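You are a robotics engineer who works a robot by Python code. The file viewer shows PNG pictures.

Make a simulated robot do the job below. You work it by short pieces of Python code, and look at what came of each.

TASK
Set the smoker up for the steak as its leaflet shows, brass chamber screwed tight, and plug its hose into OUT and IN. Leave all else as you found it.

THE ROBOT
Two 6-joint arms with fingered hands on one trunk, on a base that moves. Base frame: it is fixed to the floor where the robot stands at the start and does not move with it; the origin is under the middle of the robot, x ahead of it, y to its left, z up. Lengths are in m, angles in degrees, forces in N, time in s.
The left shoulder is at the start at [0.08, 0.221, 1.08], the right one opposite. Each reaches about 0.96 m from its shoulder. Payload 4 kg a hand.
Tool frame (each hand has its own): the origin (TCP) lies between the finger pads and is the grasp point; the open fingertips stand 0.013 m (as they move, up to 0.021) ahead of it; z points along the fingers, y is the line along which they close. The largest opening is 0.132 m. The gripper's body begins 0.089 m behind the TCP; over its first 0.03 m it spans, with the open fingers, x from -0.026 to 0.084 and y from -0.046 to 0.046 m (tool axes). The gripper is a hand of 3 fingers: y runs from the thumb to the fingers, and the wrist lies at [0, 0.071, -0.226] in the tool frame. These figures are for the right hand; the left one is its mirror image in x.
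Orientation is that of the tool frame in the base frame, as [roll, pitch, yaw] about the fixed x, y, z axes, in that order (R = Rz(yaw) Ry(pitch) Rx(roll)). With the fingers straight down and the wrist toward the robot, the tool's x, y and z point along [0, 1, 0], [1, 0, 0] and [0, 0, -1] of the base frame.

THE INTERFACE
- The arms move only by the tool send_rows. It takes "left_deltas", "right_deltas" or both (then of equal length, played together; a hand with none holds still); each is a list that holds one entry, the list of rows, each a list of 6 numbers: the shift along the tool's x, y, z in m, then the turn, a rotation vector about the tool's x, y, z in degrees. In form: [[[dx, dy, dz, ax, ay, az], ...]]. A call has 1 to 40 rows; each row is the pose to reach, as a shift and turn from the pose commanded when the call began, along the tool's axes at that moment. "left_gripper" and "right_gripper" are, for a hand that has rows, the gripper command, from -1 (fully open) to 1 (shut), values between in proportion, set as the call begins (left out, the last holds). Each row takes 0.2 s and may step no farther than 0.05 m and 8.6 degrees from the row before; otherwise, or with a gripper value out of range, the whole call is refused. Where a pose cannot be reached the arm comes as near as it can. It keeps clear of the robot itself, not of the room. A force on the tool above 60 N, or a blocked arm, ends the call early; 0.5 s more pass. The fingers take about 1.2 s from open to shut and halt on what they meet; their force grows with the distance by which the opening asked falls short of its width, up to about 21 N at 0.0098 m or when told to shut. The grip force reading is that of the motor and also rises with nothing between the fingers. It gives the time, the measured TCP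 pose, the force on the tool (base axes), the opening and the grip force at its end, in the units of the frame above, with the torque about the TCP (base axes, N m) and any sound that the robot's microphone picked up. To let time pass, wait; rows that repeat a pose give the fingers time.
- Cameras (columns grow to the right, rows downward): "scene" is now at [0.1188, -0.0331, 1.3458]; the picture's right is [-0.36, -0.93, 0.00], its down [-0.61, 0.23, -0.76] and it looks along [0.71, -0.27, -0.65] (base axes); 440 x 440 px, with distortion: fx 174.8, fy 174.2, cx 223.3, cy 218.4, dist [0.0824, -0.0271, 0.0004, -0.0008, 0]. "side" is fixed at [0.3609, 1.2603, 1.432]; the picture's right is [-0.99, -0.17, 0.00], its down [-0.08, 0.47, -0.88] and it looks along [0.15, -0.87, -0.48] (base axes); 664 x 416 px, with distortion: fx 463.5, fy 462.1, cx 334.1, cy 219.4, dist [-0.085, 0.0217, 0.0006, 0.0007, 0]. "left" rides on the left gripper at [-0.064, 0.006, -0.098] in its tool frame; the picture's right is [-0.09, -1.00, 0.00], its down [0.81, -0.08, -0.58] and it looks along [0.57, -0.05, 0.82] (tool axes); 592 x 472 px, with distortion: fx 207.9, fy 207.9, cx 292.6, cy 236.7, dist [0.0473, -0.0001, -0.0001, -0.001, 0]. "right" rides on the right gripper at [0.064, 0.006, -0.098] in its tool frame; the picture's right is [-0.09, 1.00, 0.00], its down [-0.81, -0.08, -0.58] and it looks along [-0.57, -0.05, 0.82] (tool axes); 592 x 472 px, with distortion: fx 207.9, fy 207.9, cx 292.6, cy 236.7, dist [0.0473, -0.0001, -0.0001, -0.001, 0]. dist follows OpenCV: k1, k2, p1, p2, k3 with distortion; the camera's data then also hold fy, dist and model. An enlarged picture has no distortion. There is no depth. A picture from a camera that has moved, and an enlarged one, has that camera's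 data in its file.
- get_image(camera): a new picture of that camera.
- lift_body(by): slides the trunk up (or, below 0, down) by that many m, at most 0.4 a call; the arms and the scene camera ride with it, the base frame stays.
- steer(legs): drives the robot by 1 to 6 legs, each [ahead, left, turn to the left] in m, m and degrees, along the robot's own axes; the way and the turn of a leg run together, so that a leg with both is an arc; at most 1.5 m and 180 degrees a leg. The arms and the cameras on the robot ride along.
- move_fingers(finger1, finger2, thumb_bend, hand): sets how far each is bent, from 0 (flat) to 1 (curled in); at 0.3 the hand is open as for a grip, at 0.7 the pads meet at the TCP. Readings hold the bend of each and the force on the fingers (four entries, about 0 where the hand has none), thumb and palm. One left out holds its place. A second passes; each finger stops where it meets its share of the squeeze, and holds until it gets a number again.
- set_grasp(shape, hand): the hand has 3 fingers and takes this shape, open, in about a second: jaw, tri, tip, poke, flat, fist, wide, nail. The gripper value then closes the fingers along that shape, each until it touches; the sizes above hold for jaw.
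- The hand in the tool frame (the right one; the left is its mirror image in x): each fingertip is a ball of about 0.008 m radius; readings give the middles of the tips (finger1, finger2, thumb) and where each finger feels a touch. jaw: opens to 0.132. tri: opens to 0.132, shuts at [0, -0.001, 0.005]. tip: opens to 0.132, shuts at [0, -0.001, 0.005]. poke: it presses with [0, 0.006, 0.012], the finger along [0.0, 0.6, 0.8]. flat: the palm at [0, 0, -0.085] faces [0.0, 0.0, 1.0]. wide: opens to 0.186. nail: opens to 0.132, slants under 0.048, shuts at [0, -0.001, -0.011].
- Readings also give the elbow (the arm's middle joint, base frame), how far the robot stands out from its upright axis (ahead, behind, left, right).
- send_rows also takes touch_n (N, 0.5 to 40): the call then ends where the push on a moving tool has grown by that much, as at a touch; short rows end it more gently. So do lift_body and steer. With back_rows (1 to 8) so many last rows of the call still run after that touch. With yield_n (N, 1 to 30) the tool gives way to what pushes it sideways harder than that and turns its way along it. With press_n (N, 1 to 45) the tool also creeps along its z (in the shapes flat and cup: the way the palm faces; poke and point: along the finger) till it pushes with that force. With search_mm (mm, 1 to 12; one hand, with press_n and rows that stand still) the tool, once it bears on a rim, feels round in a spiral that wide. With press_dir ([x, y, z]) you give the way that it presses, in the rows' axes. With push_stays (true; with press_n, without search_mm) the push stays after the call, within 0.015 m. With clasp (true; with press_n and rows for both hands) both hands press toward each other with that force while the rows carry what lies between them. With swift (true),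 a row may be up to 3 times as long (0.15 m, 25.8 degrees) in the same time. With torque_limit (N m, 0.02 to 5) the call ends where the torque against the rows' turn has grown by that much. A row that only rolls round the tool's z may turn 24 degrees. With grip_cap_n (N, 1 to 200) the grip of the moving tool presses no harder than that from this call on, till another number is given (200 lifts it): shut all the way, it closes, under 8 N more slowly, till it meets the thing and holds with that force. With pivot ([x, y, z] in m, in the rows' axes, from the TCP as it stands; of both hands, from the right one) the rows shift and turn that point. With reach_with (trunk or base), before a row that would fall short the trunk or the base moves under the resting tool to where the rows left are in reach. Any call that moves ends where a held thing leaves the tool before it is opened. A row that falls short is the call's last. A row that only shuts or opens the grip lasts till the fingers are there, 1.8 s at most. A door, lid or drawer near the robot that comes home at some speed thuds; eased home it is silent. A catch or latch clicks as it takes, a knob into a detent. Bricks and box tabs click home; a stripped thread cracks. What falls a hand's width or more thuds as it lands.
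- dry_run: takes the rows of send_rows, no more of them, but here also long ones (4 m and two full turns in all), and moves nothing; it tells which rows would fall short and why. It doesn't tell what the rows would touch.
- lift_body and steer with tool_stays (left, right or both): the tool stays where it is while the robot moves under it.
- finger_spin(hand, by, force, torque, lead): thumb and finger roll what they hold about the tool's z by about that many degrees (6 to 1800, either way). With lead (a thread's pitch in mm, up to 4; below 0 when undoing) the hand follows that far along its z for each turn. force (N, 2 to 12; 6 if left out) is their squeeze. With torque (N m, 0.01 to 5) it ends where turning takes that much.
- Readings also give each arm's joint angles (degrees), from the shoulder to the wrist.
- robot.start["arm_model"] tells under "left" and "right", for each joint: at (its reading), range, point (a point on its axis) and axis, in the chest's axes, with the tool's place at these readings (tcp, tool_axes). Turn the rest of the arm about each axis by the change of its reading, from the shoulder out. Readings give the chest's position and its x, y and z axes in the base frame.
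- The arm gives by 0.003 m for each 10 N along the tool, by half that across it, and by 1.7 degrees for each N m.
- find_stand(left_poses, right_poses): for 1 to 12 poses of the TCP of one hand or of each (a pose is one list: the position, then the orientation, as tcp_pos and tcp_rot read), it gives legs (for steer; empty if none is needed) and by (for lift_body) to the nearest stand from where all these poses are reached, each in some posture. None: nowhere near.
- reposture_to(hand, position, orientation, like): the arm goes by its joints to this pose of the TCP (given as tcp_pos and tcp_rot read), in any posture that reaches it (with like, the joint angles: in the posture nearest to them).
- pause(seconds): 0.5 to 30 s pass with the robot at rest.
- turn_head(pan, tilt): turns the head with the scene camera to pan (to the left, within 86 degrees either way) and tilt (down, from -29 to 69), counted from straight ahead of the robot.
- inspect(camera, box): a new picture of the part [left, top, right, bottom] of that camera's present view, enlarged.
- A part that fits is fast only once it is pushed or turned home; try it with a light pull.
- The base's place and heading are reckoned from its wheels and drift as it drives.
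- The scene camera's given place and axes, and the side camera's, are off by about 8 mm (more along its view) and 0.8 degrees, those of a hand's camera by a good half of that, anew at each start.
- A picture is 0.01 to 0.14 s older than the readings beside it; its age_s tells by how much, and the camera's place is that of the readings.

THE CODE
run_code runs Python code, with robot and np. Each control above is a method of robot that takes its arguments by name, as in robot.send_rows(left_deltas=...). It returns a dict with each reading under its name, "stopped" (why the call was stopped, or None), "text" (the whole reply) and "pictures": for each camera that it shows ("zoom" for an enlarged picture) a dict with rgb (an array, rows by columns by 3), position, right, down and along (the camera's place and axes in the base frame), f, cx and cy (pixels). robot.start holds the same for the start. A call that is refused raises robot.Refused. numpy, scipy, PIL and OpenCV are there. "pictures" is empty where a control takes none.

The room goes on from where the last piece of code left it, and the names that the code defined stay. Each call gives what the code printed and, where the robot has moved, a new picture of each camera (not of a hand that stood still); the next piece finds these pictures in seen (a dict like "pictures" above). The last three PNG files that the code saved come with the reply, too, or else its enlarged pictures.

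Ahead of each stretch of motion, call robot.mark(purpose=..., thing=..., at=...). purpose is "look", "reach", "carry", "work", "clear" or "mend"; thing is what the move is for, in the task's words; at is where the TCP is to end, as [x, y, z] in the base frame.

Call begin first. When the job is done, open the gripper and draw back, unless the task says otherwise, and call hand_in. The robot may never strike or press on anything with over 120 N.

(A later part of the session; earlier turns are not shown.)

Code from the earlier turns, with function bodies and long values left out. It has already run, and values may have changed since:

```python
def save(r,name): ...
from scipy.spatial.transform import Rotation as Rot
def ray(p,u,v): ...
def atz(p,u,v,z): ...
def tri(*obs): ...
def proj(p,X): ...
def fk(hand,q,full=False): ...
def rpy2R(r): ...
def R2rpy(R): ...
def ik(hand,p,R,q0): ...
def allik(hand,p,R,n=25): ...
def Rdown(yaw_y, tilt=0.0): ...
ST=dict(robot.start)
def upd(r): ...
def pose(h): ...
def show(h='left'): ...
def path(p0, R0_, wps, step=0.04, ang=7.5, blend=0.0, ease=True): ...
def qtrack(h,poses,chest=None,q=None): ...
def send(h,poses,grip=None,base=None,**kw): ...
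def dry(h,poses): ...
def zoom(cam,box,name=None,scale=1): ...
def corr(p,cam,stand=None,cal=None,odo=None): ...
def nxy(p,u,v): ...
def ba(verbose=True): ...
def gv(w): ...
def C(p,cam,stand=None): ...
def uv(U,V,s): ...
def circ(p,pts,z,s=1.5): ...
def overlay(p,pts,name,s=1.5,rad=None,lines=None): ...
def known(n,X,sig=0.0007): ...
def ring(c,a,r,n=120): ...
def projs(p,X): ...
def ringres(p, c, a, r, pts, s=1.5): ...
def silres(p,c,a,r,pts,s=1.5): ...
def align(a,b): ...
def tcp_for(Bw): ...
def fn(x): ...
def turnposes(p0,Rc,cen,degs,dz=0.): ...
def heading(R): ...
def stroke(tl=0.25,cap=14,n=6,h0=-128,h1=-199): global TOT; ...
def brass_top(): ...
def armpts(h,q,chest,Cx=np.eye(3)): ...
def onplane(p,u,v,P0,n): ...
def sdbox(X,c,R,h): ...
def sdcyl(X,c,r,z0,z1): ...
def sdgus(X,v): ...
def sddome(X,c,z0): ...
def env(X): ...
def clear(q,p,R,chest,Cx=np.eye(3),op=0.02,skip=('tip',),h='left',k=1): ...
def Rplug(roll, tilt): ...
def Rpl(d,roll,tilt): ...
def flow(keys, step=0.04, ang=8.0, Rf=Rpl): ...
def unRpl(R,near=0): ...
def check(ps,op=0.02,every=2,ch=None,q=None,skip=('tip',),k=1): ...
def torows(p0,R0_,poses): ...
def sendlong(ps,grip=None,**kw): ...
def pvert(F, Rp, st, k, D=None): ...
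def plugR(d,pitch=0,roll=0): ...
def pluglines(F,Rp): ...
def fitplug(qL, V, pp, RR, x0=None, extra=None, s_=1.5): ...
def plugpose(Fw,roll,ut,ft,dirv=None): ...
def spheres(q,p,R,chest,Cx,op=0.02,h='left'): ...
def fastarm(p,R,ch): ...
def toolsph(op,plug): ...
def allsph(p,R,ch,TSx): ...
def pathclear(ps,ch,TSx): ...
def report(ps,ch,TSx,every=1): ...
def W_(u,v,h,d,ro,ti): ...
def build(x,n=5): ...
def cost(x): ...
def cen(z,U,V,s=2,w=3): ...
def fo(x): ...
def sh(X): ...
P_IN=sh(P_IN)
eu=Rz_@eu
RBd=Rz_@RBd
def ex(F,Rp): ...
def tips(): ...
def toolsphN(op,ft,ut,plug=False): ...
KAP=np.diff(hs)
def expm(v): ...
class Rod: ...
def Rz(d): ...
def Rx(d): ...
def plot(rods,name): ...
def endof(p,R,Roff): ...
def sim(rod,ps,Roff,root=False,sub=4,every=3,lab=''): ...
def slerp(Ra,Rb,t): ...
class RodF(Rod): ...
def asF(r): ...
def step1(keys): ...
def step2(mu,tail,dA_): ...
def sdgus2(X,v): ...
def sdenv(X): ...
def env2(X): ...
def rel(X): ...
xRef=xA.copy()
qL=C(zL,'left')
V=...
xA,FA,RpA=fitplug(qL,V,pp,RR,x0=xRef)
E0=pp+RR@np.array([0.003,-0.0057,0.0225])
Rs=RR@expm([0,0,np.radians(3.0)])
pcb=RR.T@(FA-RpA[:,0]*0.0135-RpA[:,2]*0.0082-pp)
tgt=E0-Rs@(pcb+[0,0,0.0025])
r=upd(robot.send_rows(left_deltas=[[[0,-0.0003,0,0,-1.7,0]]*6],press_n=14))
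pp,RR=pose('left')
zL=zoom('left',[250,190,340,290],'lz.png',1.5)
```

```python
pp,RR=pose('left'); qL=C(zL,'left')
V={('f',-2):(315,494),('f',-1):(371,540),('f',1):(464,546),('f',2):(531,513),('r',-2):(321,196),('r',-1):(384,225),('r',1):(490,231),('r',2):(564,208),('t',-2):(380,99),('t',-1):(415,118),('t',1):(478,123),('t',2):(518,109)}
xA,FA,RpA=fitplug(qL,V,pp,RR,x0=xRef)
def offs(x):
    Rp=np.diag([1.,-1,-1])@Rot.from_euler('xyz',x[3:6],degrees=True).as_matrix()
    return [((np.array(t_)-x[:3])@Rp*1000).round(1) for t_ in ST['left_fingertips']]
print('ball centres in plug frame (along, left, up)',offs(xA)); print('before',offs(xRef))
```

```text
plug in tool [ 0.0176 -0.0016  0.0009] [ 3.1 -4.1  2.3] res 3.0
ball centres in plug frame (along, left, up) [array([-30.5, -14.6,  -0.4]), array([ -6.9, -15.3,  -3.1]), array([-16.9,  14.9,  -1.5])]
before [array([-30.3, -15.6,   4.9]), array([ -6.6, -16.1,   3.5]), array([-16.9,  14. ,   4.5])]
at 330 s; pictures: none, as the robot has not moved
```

```python
import cv2
robot.mark(purpose='carry',thing='hose plug to IN',at=[0.666,-0.736,0.882])
r=upd(robot.send_rows(left_deltas=[[[0,0,-0.004,0,0,0],[0,0,-0.009,0,0,0],[0,0,-0.014,0,0,0]]],left_gripper=1.0,grip_cap_n=20)); show(); tips()
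Z=[]; 
for k in range(3):
    Z.append((ST['t'],zoom('left',[250,190,340,290],'lz%d.png'%k,1.5)))
    if k<2: upd(robot.pause(seconds=1.0)); tips(); print(ST['left_finger_force'])
def mask(z):
    a=np.asarray(z['rgb']).astype(float); return np.clip(((a[...,0]-a[...,2])/(a[...,0]+5)-0.45)/0.15,0,1)*(a[...,0]>120)
for t,z in Z:
    m=mask(z); c=m[:,255:305].mean(1); ys=np.arange(len(c)); print(t,'front edge',(c[300:420].sum()+300).round(2),'tail',(120-c[:120].sum()).round(2),'width',m[300:320].sum(1).mean().round(2))
```

```text
t 330.7 stop None | left p [0.8096, -0.4616, 0.8764] r [157.6, 3.3, -0.3] F [-0.1, 0.3, -1.1] T [-0.01, -0.02, -0.02] open 0.0149 grip 13.9 q [-27.3, 12.5, 0.0, 66.1, -14.2, -89.6, -61.7]
[6.8, 6.1, 0.0, 0.0, 12.9, 0.0]
[-0.012, 0.013, 0.0052] [ 0.0033 -0.0056 -0.0011]
[0.0112, 0.0118, 0.0049] [ 0.0003 -0.0047 -0.001 ]
[-0.0004, -0.015, 0.0029] [0.0006 0.006  0.0008]
[6.9, 6.0, 0.0, 0.0, 12.9, 0.1]
[-0.012, 0.013, 0.0052] [ 0.0026 -0.0054 -0.0014]
[0.0112, 0.0118, 0.0049] [ 0.0009 -0.0045 -0.0013]
[-0.0004, -0.015, 0.0029] [0.0001 0.0065 0.0008]
14.1
[6.8, 6.2, 0.1, 0.0, 12.9, 0.0]
[-0.012, 0.013, 0.0052] [ 0.0034 -0.0051 -0.0014]
[0.0112, 0.0118, 0.0049] [-0.0001 -0.0053 -0.0013]
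[-0.0004, -0.015, 0.0029] [0.0001 0.0064 0.0017]
14.0
330.7 front edge 358.67 tail 89.48 width 104.1
331.7 front edge 358.85 tail 88.24 width 106.0
332.7 front edge 358.84 tail 87.68 width 106.2
at 333 s; pictures: scene, left, side, lz0.png, lz1.png, lz2.png
```

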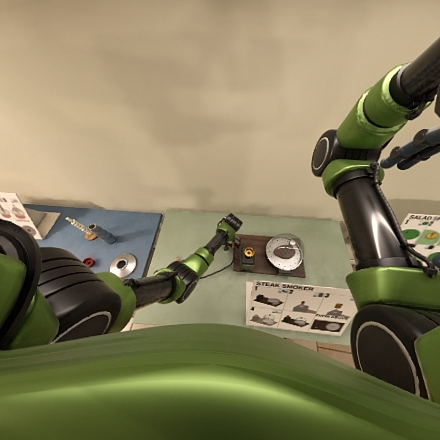

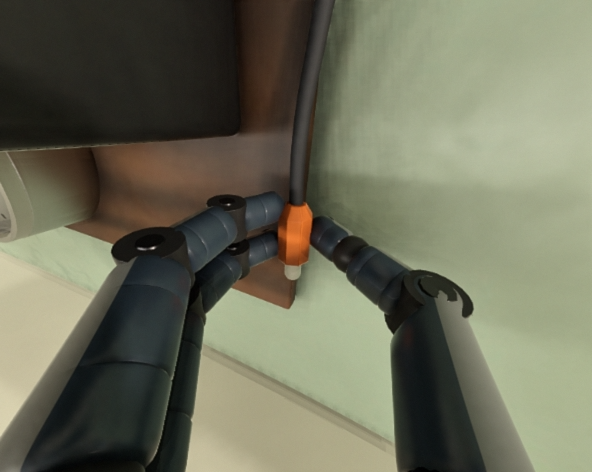

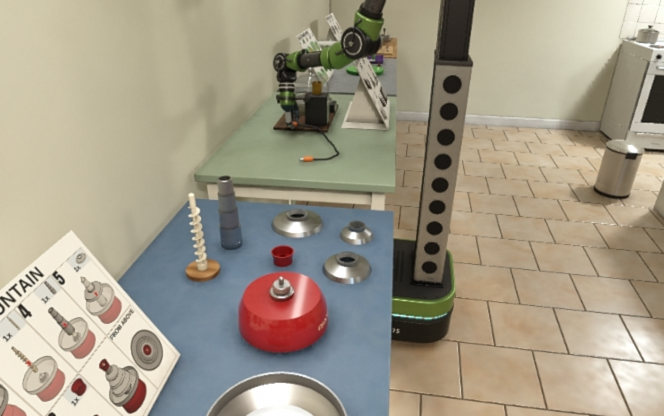

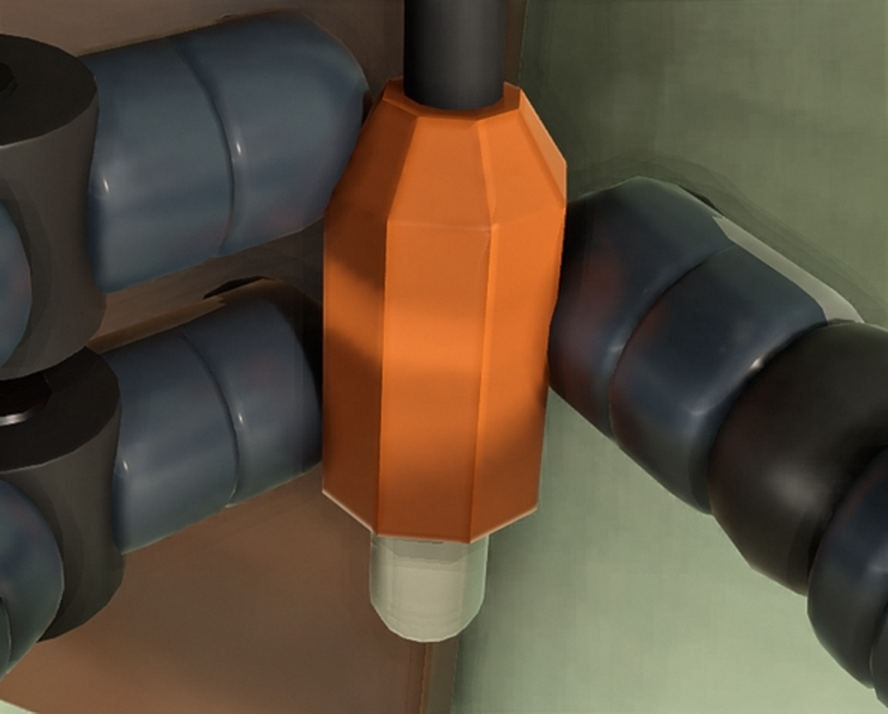

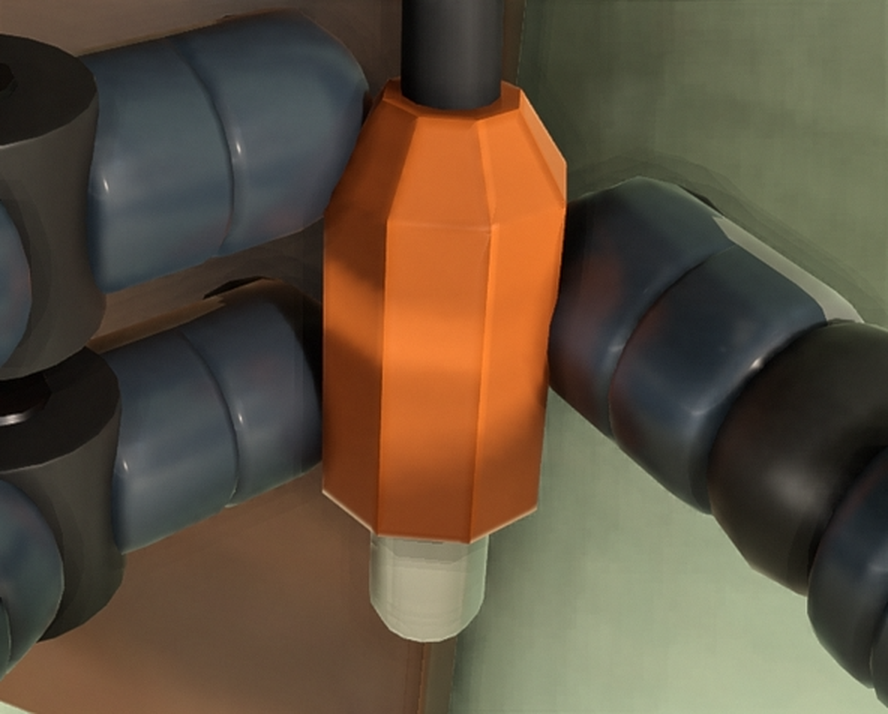

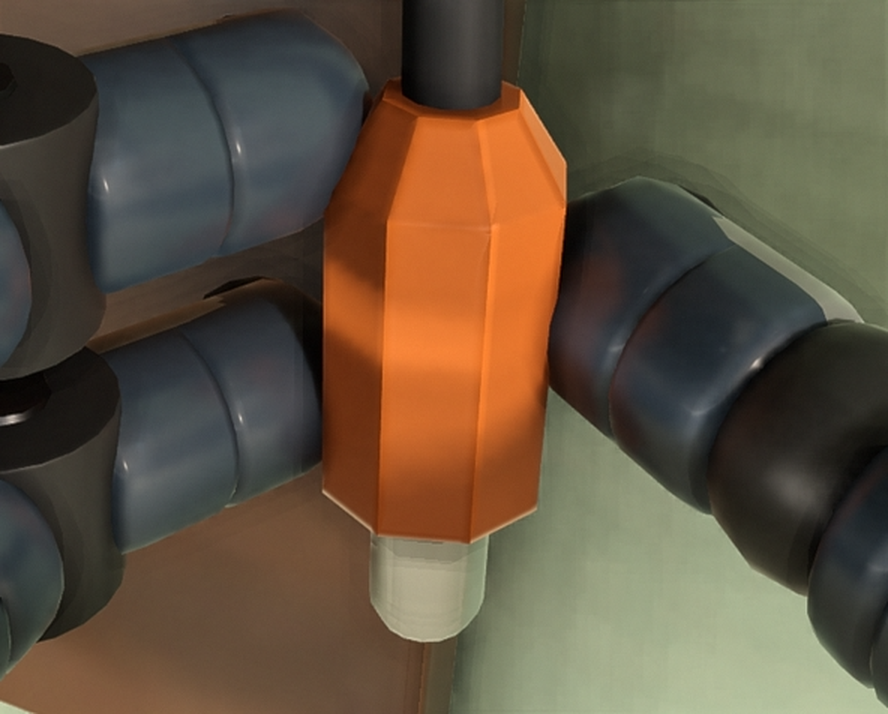

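```python
pp,RR=pose('left'); qL=C(Z[-1][1],'left'); a0=unRpl(RR,2)
V={('f',-2):(323,491),('f',-1):(377,536),('f',1):(471,542),('f',2):(538,508),('r',-2):(326,196),('r',-1):(388,223),('r',1):(492,229),('r',2):(566,204),('t',-2):(383,100),('t',-1):(417,117),('t',1):(479,122),('t',2):(519,109)}
xA,FA,RpA=fitplug(qL,V,pp,RR,x0=xA); ftA=RR.T@(FA-pp); utA=RR.T@RpA[:,0]; xRef=xA.copy(); zRef=Z[-1][1]; print(offs(xA))
def env2(X): return env(X)
TSx=toolsph(0.016,True); CH=np.array(ST['chest position'])
pe,Re=plugpose(P_IN-eu*0.022,24,utA,ftA); print((pe-P_IN)@RBd,unRpl(Re,0))
KA=[[*pp,*a0],[0.79,-0.425,0.905,2,24,3],[0.735,-0.40,0.96,2,30,3],[0.675,-0.42,1.0,2,36,4],W_(-0.028,0.26,0.145,2,39,5),W_(-0.022,0.185,0.16,-1,41,7),W_(-0.012,0.11,0.15,-5,39,12)]
KB=[W_(*k) for k in [(-0.012,0.11,0.15,-5,39,12),(-0.014,0.078,0.12,-6,35,17),(-0.026,0.06,0.085,-5,31,22),(-0.064,0.034,0.041,-3,27,26),(-0.052,0.010,0.014,-1,25,13)]]
psA=flow(KA,step=0.027,ang=6); psB=flow(KB,step=0.018,ang=4)
report(psA,CH,TSx,2); print(); report(psB,CH,TSx,1); q_=check(psA+psB,op=0.016,every=100)
rw=RodF(-KAP[::-1]); rw.mu=0.7; Rg0=Rpl(14.5,2.3,0); Roff=Rg0.T@Rz(194.5); p0_=np.array([0.776,-0.359,0.855]); e=endof(p0_,Rg0,Roff)
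for _ in range(4): rw.solve(e[0],e[1])
rt=[(p0_,Rg0),(p0_+[0,0,0.02],Rg0),(np.array([0.795,-0.42,0.885]),Rpl(8,15,2)),(pp,RR)]+psA+psB+[plugpose(P_IN-eu*g,24,utA,ftA) for g in (0.022,0.012,0.001)]
o,lg=sim(rw,rt,Roff,root=True,every=4,sub=4,lab='W'); plot(o[1::2]+[o[-1]],'p.png')
```

```text
plug in tool [ 0.0173 -0.0022  0.002 ] [ 3.5 -4.3  3.1] res 3.1
[array([-30.2, -13.7,  -0.1]), array([ -7. , -13.8,  -1.6]), array([-17. ,  13.7,  -0.5])]
[-0.03915024  0.00013617  0.00352178] [-0.97090376 24.07949995  2.97171906]
0 [0.134 0.279 0.006] [ 1. 23.  3.] j6 91 D 0.632 [('table', 'finger', 0.018), ('smoker', 'finger', 0.022), ('brass', 'finger', 0.069)]
2 [0.113 0.312 0.037] [ 2. 25.  3.] j6 96 D 0.583 [('smoker', 'finger', 0.044), ('table', 'finger', 0.048), ('brass', 'finger', 0.069)]
4 [0.08  0.331 0.071] [ 2. 28.  3.] j6 100 D 0.53 [('smoker', 'finger', 0.067), ('brass', 'finger', 0.077), ('table', 'finger', 0.082)]
6 [0.04  0.33  0.101] [ 2. 33.  3.] j6 103 D 0.482 [('smoker', 'finger', 0.071), ('brass', 'finger', 0.078), ('table', 'finger', 0.111)]
8 [-0.     0.312  0.126] [ 2. 36.  4.] j6 105 D 0.446 [('smoker', 'finger', 0.059), ('brass', 'finger', 0.07), ('leaf', 'finger', 0.127)]
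10 [-0.026  0.271  0.142] [ 2. 39.  5.] j6 106 D 0.434 [('smoker', 'finger', 0.043), ('brass', 'finger', 0.055), ('leaf', 'finger', 0.078)]
12 [-0.026  0.222  0.155] [ 1. 40.  6.] j6 108 D 0.447 [('brass', 'plug', 0.028), ('smoker', 'finger', 0.04), ('leaf', 'finger', 0.045)]
14 [-0.021  0.172  0.16 ] [-2. 41.  8.] j6 109 D 0.478 [('brass', 'plug', 0.028), ('smoker', 'finger', 0.04), ('leaf', 'cam', 0.044)]
16 [-0.014  0.122  0.153] [-4. 40. 11.] j6 110 D 0.527 [('leaf', 'cam', 0.019), ('brass', 'finger', 0.023), ('smoker', 'finger', 0.035)]
17 [-0.012  0.11   0.15 ] [-5. 39. 12.] j6 110 D 0.542 [('leaf', 'cam', 0.022), ('brass', 'finger', 0.022), ('smoker', 'finger', 0.033)]

0 [-0.012  0.103  0.145] [-5. 38. 13.] j6 110 D 0.553 [('brass', 'finger', 0.022), ('leaf', 'cam', 0.022), ('smoker', 'finger', 0.03)]
1 [-0.013  0.091  0.134] [-6. 37. 15.] j6 110 D 0.574 [('leaf', 'cam', 0.023), ('brass', 'finger', 0.025), ('smoker', 'finger', 0.028)]
2 [-0.014  0.079  0.122] [-6. 35. 17.] j6 109 D 0.597 [('leaf', 'cam', 0.025), ('brass', 'palm', 0.03), ('smoker', 'finger', 0.03)]
3 [-0.017  0.071  0.108] [-6. 34. 19.] j6 108 D 0.619 [('brass', 'palm', 0.025), ('leaf', 'cam', 0.028), ('dome', 'plug', 0.033)]
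4 [-0.022  0.064  0.093] [-5. 32. 21.] j6 106 D 0.637 [('brass', 'palm', 0.023), ('leaf', 'cam', 0.031), ('dome', 'plug', 0.033)]
5 [-0.029  0.057  0.08 ] [-5. 31. 23.] j6 105 D 0.654 [('brass', 'palm', 0.027), ('leaf', 'cam', 0.033), ('dome', 'finger', 0.033)]
6 [-0.04   0.051  0.069] [-4. 29. 24.] j6 103 D 0.665 [('leaf', 'cam', 0.03), ('block', 'plug', 0.035), ('brass', 'palm', 0.035)]
7 [-0.051  0.045  0.058] [-4. 28. 25.] j6 102 D 0.675 [('leaf', 'cam', 0.026), ('block', 'plug', 0.032), ('dome', 'clamp', 0.035)]
8 [-0.062  0.038  0.047] [-3. 27. 26.] j6 99 D 0.687 [('leaf', 'cam', 0.023), ('dome', 'clamp', 0.028), ('block', 'plug', 0.035)]
9 [-0.064  0.029  0.034] [-3. 26. 25.] j6 95 D 0.699 [('dome', 'clamp', 0.02), ('leaf', 'cam', 0.025), ('gus', 'finger', 0.035)]
10 [-0.062  0.021  0.025] [-2. 26. 22.] j6 93 D 0.701 [('dome', 'clamp', 0.019), ('leaf', 'cam', 0.024), ('gus', 'cam', 0.032)]
11 [-0.059  0.016  0.02 ] [-2. 25. 18.] j6 91 D 0.7 [('dome', 'clamp', 0.021), ('leaf', 'cam', 0.023), ('block', 'plug', 0.029)]
12 [-0.055  0.012  0.016] [-1. 25. 15.] j6 90 D 0.699 [('dome', 'clamp', 0.022), ('leaf', 'cam', 0.023), ('block', 'plug', 0.024)]
13 [-0.052  0.01   0.014] [-1. 25. 13.] j6 89 D 0.699 [('block', 'plug', 0.021), ('dome', 'clamp', 0.022), ('leaf', 'cam', 0.023)]
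0 [ 0.806 -0.451  0.883] [-26  11  69 -14 -91 -63] 0.0 [(0.021, 'smoker', 'finger')]
31 [ 0.631 -0.728  0.891] [-61  30  40   1 -89 -37] 0.0 [(0.022, 'dome', 'clamp')]
worst (0.019, 'dome', 'clamp')
W 0 [ 0.776 -0.359  0.855] M(roll,pitch,yaw) [-1.  6.  0.] F [ 0.    0.   -0.08] E 0.0 end [ 0.73 -0.06  0.85]
W 4 [ 0.806 -0.451  0.883] M(roll,pitch,yaw) [2. 7. 6.] F [ 0.    0.   -0.11] E 0.004 end [ 0.72 -0.07  0.85]
W 8 [ 0.749 -0.402  0.948] M(roll,pitch,yaw) [-2. 12.  1.] F [ 0.    0.   -0.11] E 0.002 end [ 0.73 -0.08  0.85]
W 12 [ 0.67  -0.424  1.003] M(roll,pitch,yaw) [-1. 10. 21.] F [ 0.    0.   -0.21] E 0.004 end [ 0.73 -0.11  0.85]
W 16 [ 0.648 -0.515  1.032] M(roll,pitch,yaw) [-1. 11. 20.] F [ 0.    0.   -0.22] E 0.004 end [ 0.7  -0.21  0.85]
W 20 [ 0.664 -0.614  1.03 ] M(roll,pitch,yaw) [-1. 13. 17.] F [ 0.    0.   -0.23] E 0.004 end [ 0.68 -0.29  0.85]
W 24 [ 0.666 -0.657  0.999] M(roll,pitch,yaw) [-2. 14. 14.] F [ 0.    0.   -0.21] E 0.005 end [ 0.68 -0.31  0.85]
W 28 [ 0.642 -0.687  0.945] M(roll,pitch,yaw) [  3. -30.  21.] F [0.54 0.18 0.04] E 0.011 end [ 0.68 -0.32  0.85]
W 32 [ 0.62  -0.717  0.902] M(roll,pitch,yaw) [ 13. -56.  13.] F [ 0.68 -0.25  0.07] E 0.032 end [ 0.68 -0.32  0.84]
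W 36 [ 0.644 -0.737  0.88 ] M(roll,pitch,yaw) [ 17. -41.  15.] F [ 0.5  -0.18 -0.05] E 0.029 end [ 0.69 -0.34  0.84]
W 38 [ 0.665 -0.737  0.88 ] M(roll,pitch,yaw) [ 16. -32.  10.] F [ 0.46 -0.06 -0.07] E 0.02 end [ 0.69 -0.35  0.84]
at 333 s; pictures: p.png
```

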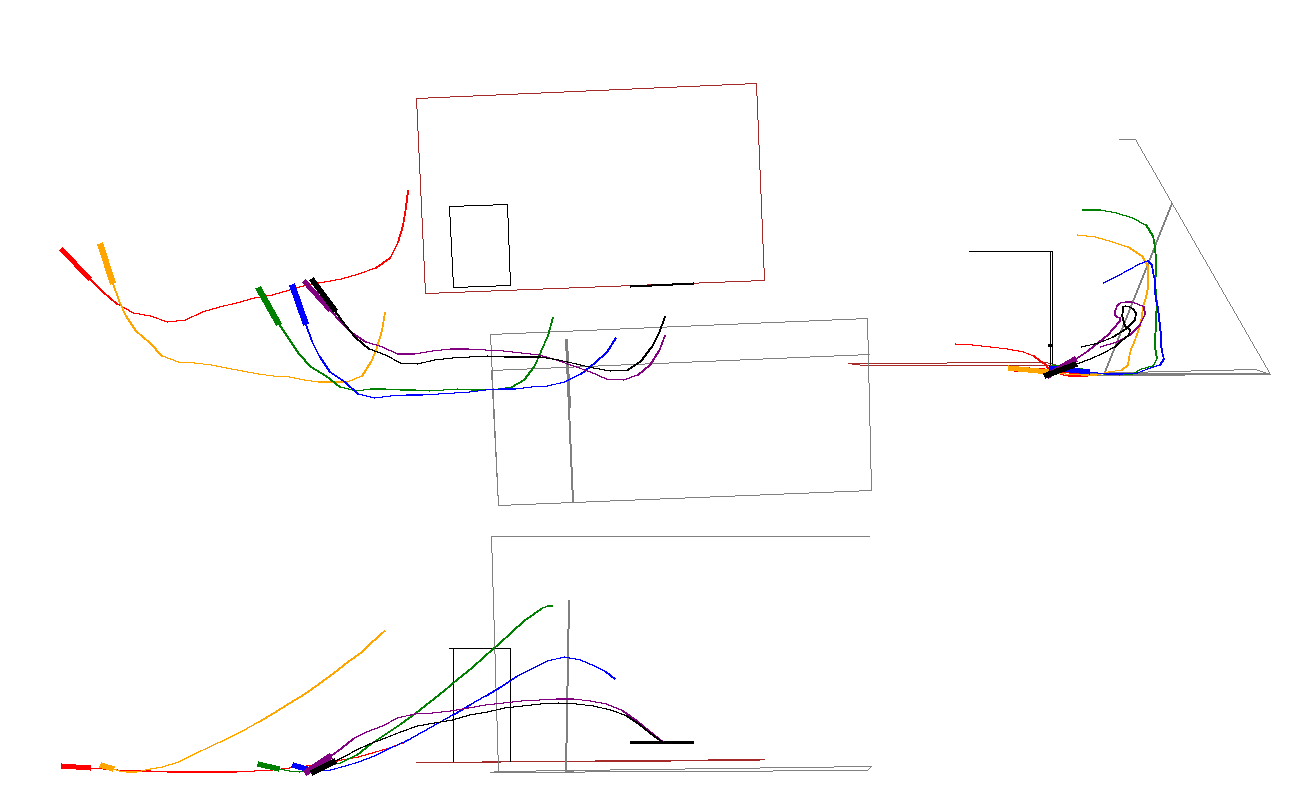

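```python
r=dry('left',psA)
if 'every row is in reach' in r['text']:
    r=send('left',psA,grip=1.0); tips(); print(r.get('heard'))
    zL=zoom('left',[250,190,340,290],'lz.png',1.5)
    zS=zoom('side',[280,45,400,160],'sz.png',1.4)
    zC=zoom('scene',[190,225,300,320],'cz.png',1.8)
```

```text
every row is in reach
left fingertips at the last pose, as now bent (base frame): [[0.653, -0.635, 1.033], [0.677, -0.639, 1.028], [0.667, -0.614, 1.015]]
t 337.5 stop None | left p [0.6672, -0.6251, 1.0241] r [140.3, 9.2, -12.6] F [-0.8, 0.2, 0.4] T [0.0, 0.01, 0.0] open 0.0141 grip 14.3 q [-46.3, 7.2, 0.0, 94.9, 5.1, -109.7, -54.7]
[6.2, 5.8, 0.0, 0.0, 11.7, 0.0]
[-0.012, 0.013, 0.0052] [ 0.0036 -0.0056 -0.002 ]
[0.0112, 0.0118, 0.0049] [-0.0005 -0.0054 -0.0009]
[0.0001, -0.0154, 0.0026] [-0.0004  0.0061  0.0014]
None
at 338 s; pictures: scene, left, side, lz.png, sz.png, cz.png
```

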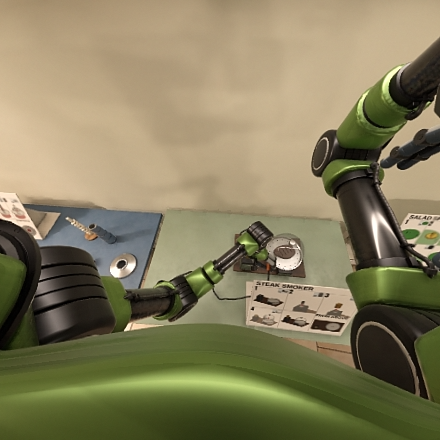

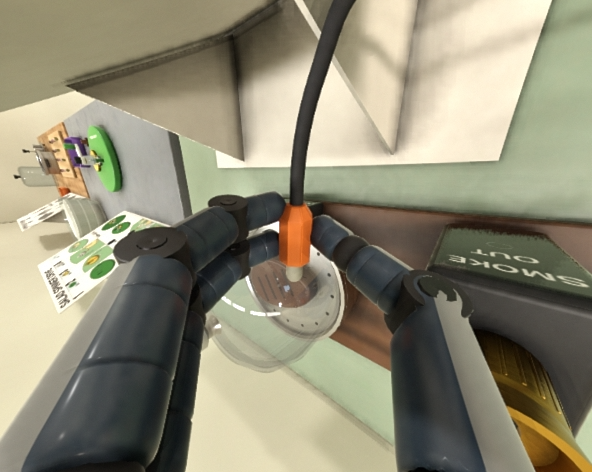

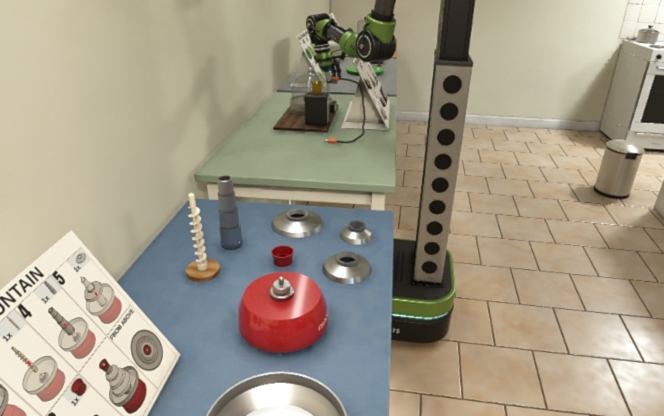

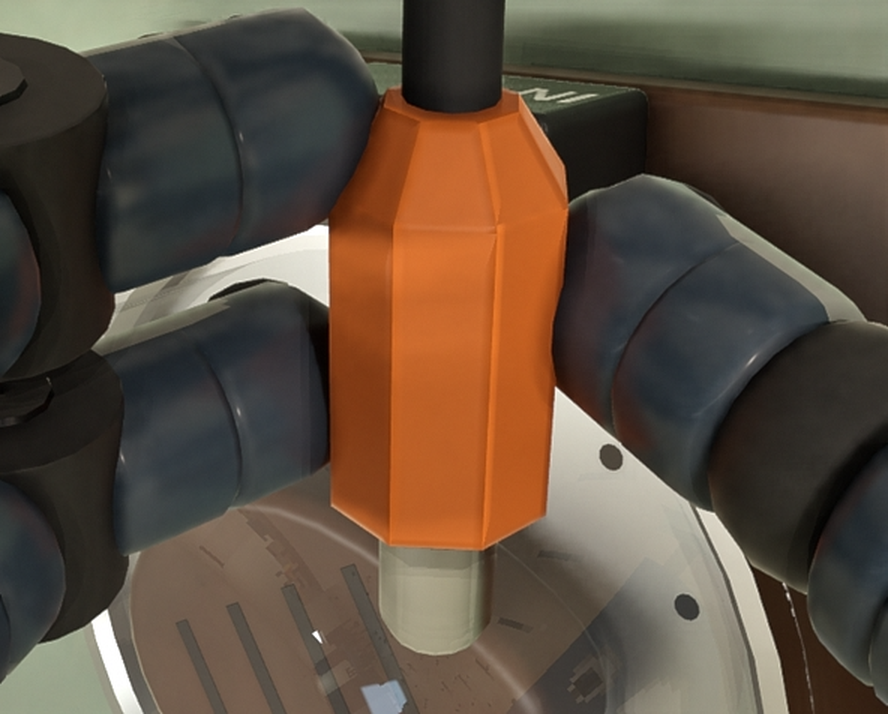

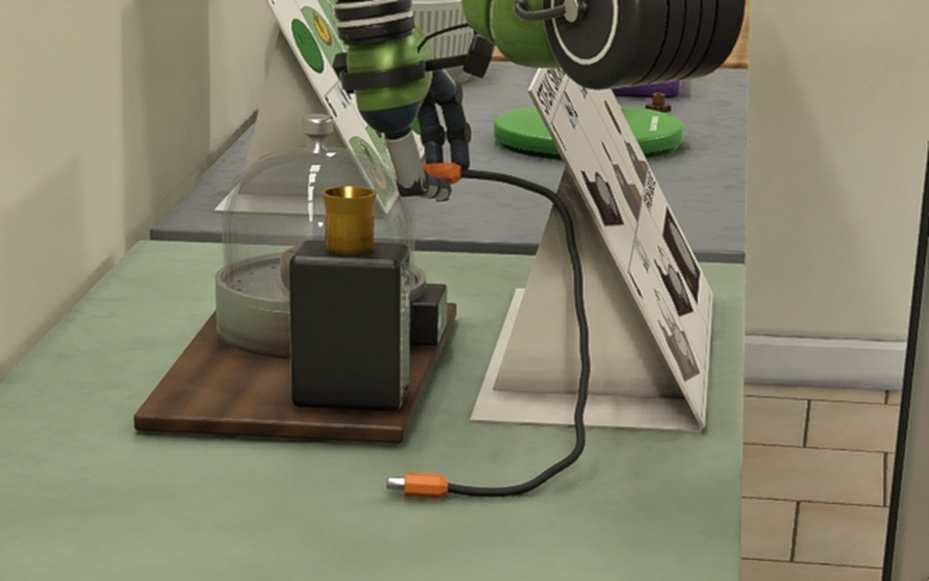

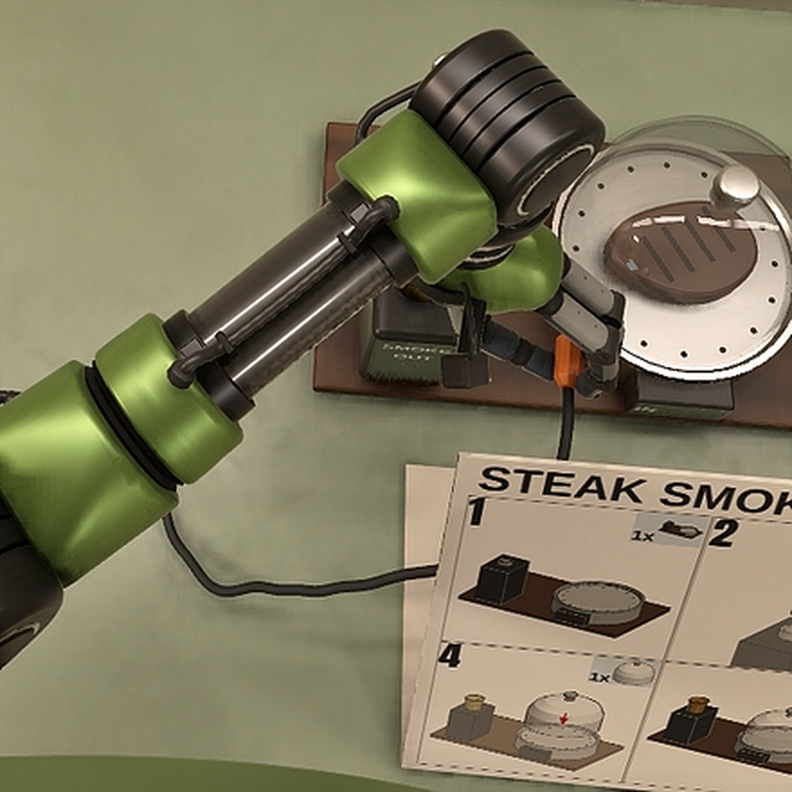

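```python
pp,RR=pose('left'); qL=C(zL,'left')
V={('f',-2):(331,504),('f',-1):(388,545),('f',1):(482,550),('f',2):(547,513),('r',-2):(330,203),('r',-1):(393,228),('r',1):(498,232),('r',2):(568,207),('t',-2):(384,105),('t',-1):(419,121),('t',1):(481,125),('t',2):(520,111)}
xA,FA,RpA=fitplug(qL,V,pp,RR,x0=xA); ftA=RR.T@(FA-pp); utA=RR.T@RpA[:,0]; print(offs(xA))
KB=[W_(*k) for k in [(-0.012,0.11,0.15,-5,39,12),(-0.014,0.078,0.12,-6,35,17),(-0.026,0.06,0.085,-5,31,22),(-0.062,0.033,0.041,-3,27,25),(-0.055,0.011,0.016,-2,25,14),(-0.046,0.001,0.008,-2,24,9)]]
psB=flow(KB,step=0.018,ang=4); report(psB[-4:],CH,TSx,1)
r=send('left',psB); tips(); print(r.get('heard'))
zL=zoom('left',[250,200,340,320],'lz.png',1.5)
zS=zoom('side',[290,55,390,150],'sz.png',1.4)
zC=zoom('scene',[235,235,305,305],'cz.png',1.8)
```

```text
plug in tool [ 0.0176 -0.0042 -0.0004] [ 2.1 -5.6  4. ] res 2.8
[array([-31.1, -15.1,  -2. ]), array([ -8. , -15.6,  -4. ]), array([-16.9,  12.4,  -1.8])]
0 [-0.059  0.018  0.023] [-2. 26. 18.] j6 92 D 0.698 [('dome', 'clamp', 0.021), ('leaf', 'cam', 0.023), ('block', 'plug', 0.028)]
1 [-0.056  0.012  0.017] [-2. 25. 15.] j6 90 D 0.698 [('leaf', 'cam', 0.022), ('dome', 'clamp', 0.022), ('block', 'plug', 0.025)]
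2 [-0.05   0.005  0.011] [-2. 24. 11.] j6 88 D 0.703 [('block', 'plug', 0.019), ('leaf', 'fore', 0.02), ('dome', 'clamp', 0.02)]
3 [-0.046  0.001  0.008] [-2. 24.  9.] j6 86 D 0.705 [('block', 'plug', 0.014), ('leaf', 'wrist', 0.017), ('dome', 'clamp', 0.018)]
t 341.8 stop None | left p [0.637, -0.7366, 0.8855] r [155.8, 8.6, -6.0] F [0.7, -0.4, -0.8] T [0.01, 0.03, -0.02] open 0.0106 grip 13.8 q [-62.3, 31.9, 0.0, 37.3, -1.7, -86.9, -34.1]
[0.7, 11.3, 0.0, 0.0, 10.7, 0.0]
[-0.0123, 0.004, 0.0022] [ 0.0075  0.0024 -0.0038]
[0.0116, 0.0151, 0.0066] [-0.0014 -0.0052 -0.0024]
[-0.0001, -0.0102, 0.0013] [ 0.0024  0.005  -0.0002]
None
at 343 s; pictures: scene, left, side, lz.png, sz.png, cz.png
```

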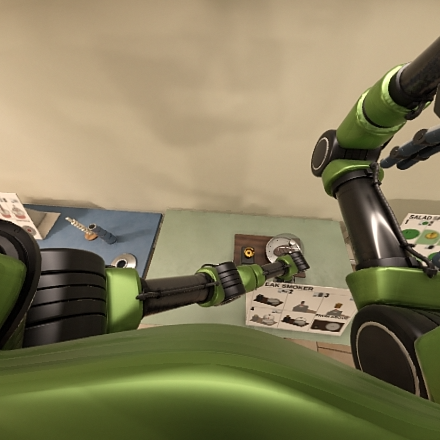

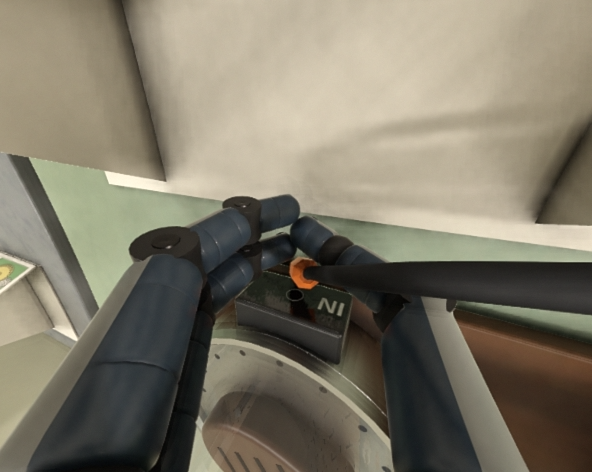

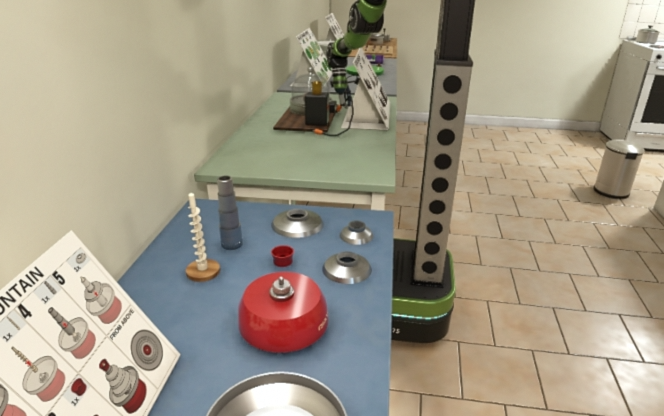

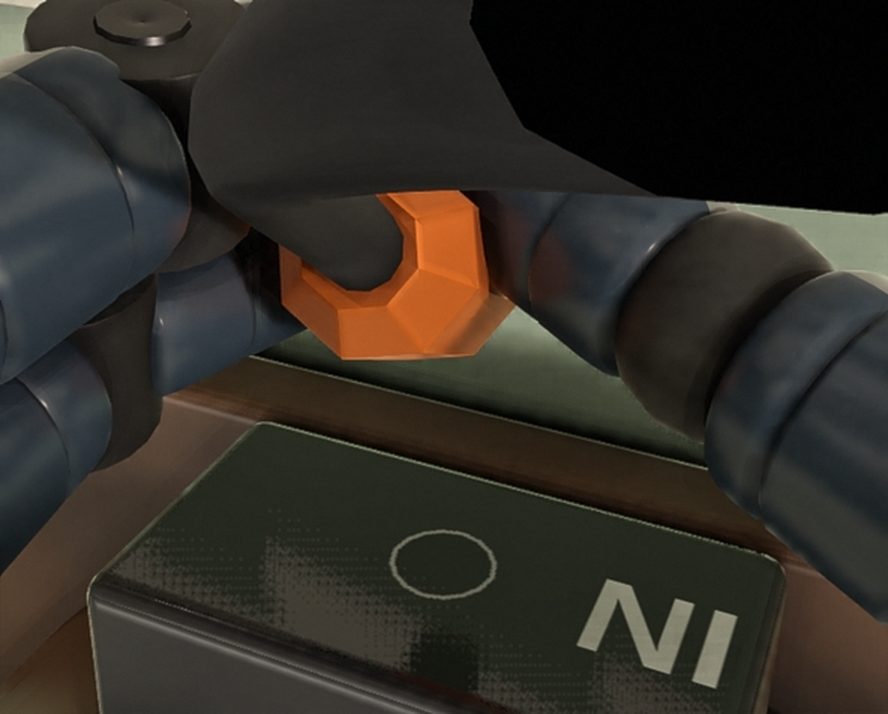

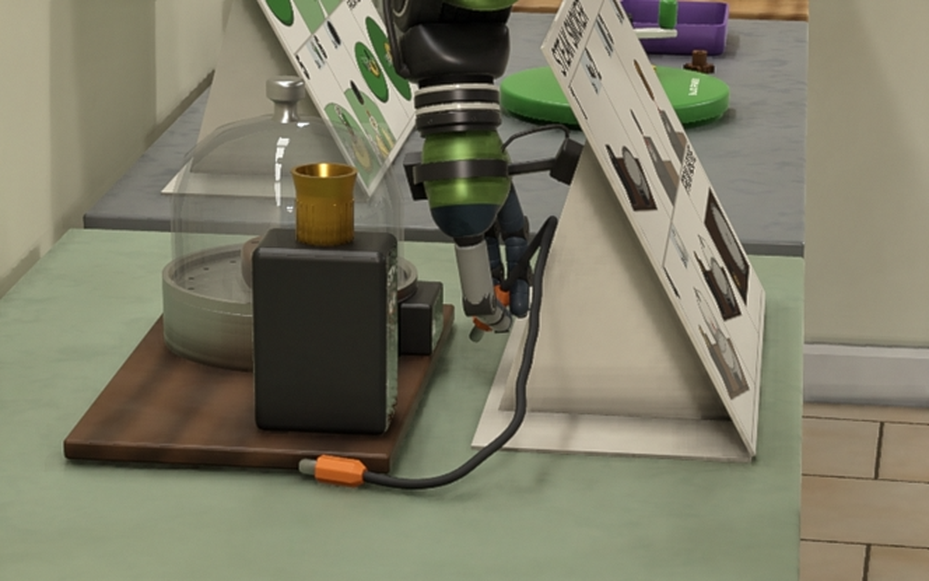

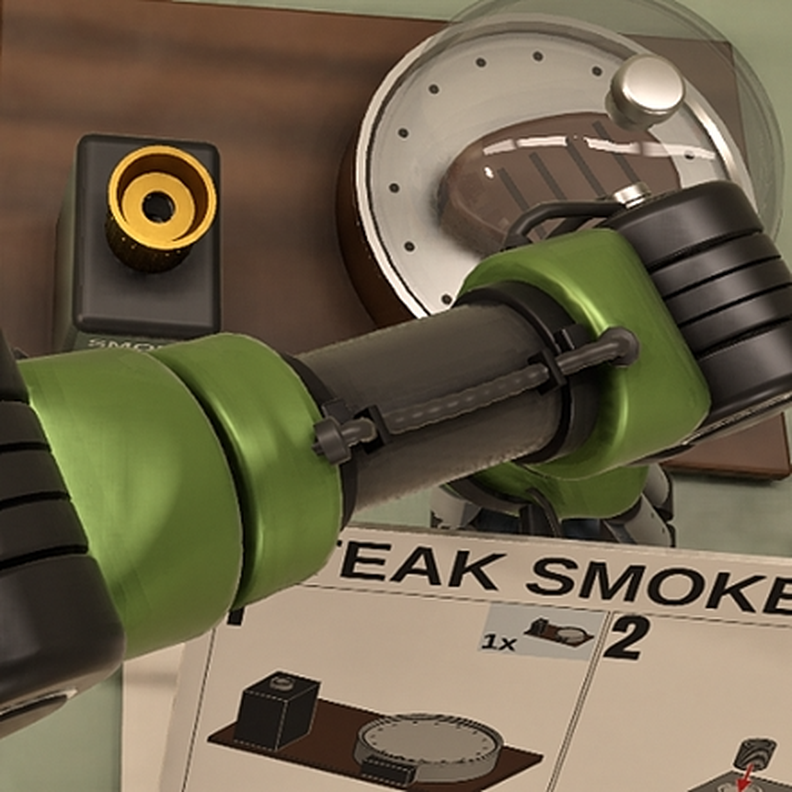

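```python
zL=zoom('left',[230,180,380,330],'lz.png',1.5)
zS=zoom('side',[322,82,358,112],'sz.png',1.4)
zS2=zoom('side',[295,70,385,145],'sz2.png',1.4)
```

```text
at 346 s; pictures: lz.png, sz.png, sz2.png
```

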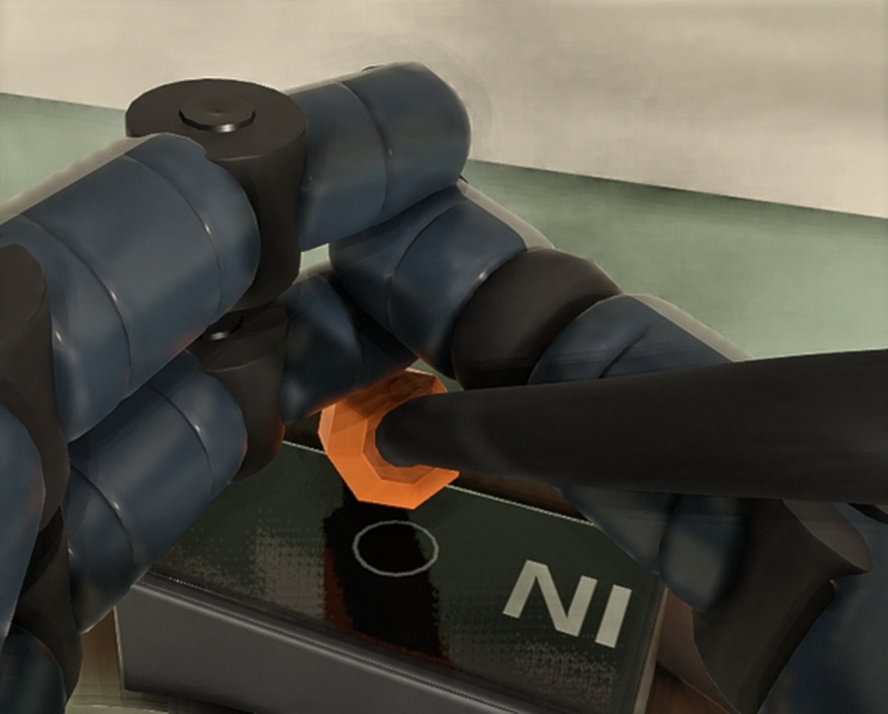

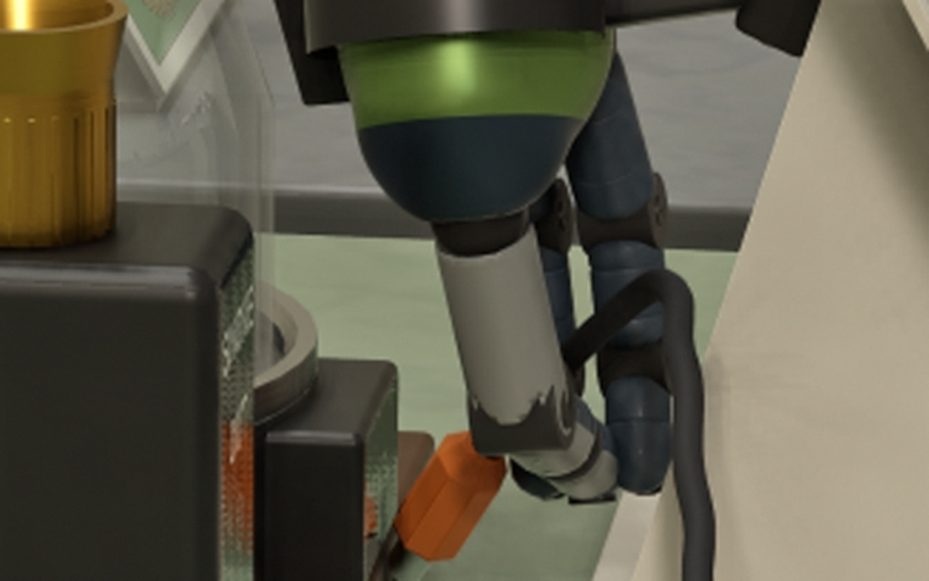

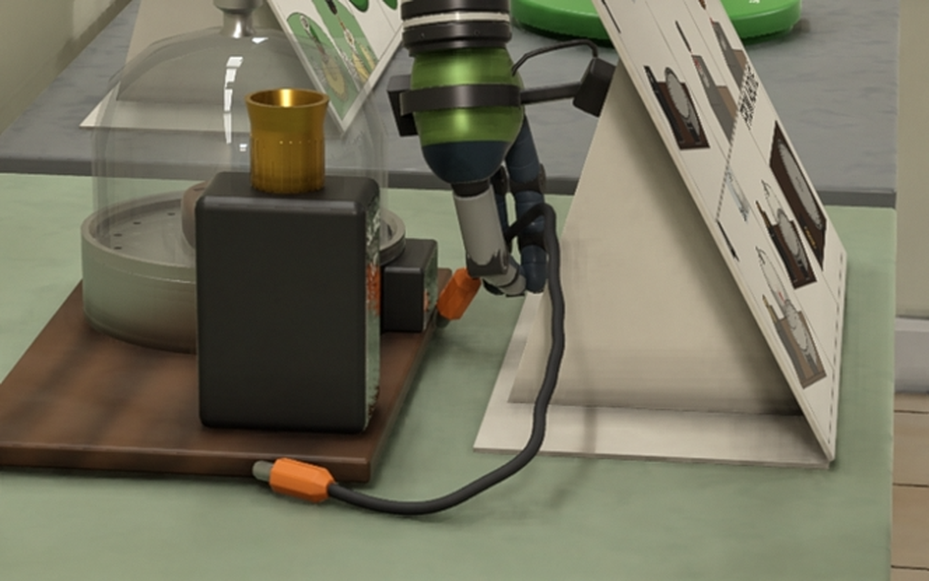

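```python
pp,RR=pose('left'); qL=C(zL,'left'); qS=C(zS,'side',0); qS2=C(zS2,'side',0)
print('tail',tri((qL,*uv(408,432,1.5)),(qS,*uv(482,432,1.4))))
print('face',tri((qL,*uv(385,440,1.5)),(qS,*uv(425,540,1.4))))
print('thumb ball',(pp+RR@np.array([0,-0.008,0.002])).round(4),(projs(qS,[pp+RR@np.array([0,-0.008,0.002])])+.5)*1.4-.5)
print('IN',(projs(qL,[P_IN])+.5)*1.5-.5,'seen (395,548)', onplane if False else '')
o_,d_=ray(qL,*uv(395,548,1.5)); X=o_+d_*((P_IN-o_)@eu)/(d_@eu); print('ring on face plane',((X-P_IN)@RBd).round(4))
for w in ((665,285),(682,370),(692,470),(700,560)):
    o_,d_=ray(qS,*uv(*w,1.4)); print(w,[ (o_+d_*(y-o_[1])/d_[1]).round(3) for y in (-0.68,-0.63,-0.58)])
zC=zoom('scene',[195,235,275,315],'cz.png',1.8); zR=zoom('right',[230,0,370,140],'rz.png',1.5)
```

```text
tail (array([ 0.6577, -0.7302,  0.8904]), [0.0013, 0.0013])
face (array([ 0.6753, -0.7426,  0.863 ]), [0.0021, 0.0021])
thumb ball [ 0.6369 -0.7301  0.8805] [[574.3190539 483.035666 ]]
IN [[391.1439187  538.58697188]] seen (395,548) 
ring on face plane [0.     0.0012 0.0016]
(665, 285) [array([ 0.611, -0.68 ,  0.94 ]), array([ 0.604, -0.63 ,  0.952]), array([ 0.598, -0.58 ,  0.965])]
(682, 370) [array([ 0.606, -0.68 ,  0.921]), array([ 0.6  , -0.63 ,  0.934]), array([ 0.594, -0.58 ,  0.947])]
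(692, 470) [array([ 0.603, -0.68 ,  0.898]), array([ 0.597, -0.63 ,  0.912]), array([ 0.591, -0.58 ,  0.926])]
(700, 560) [array([ 0.601, -0.68 ,  0.878]), array([ 0.595, -0.63 ,  0.892]), array([ 0.589, -0.58 ,  0.906])]
at 348 s; pictures: cz.png, rz.png
```

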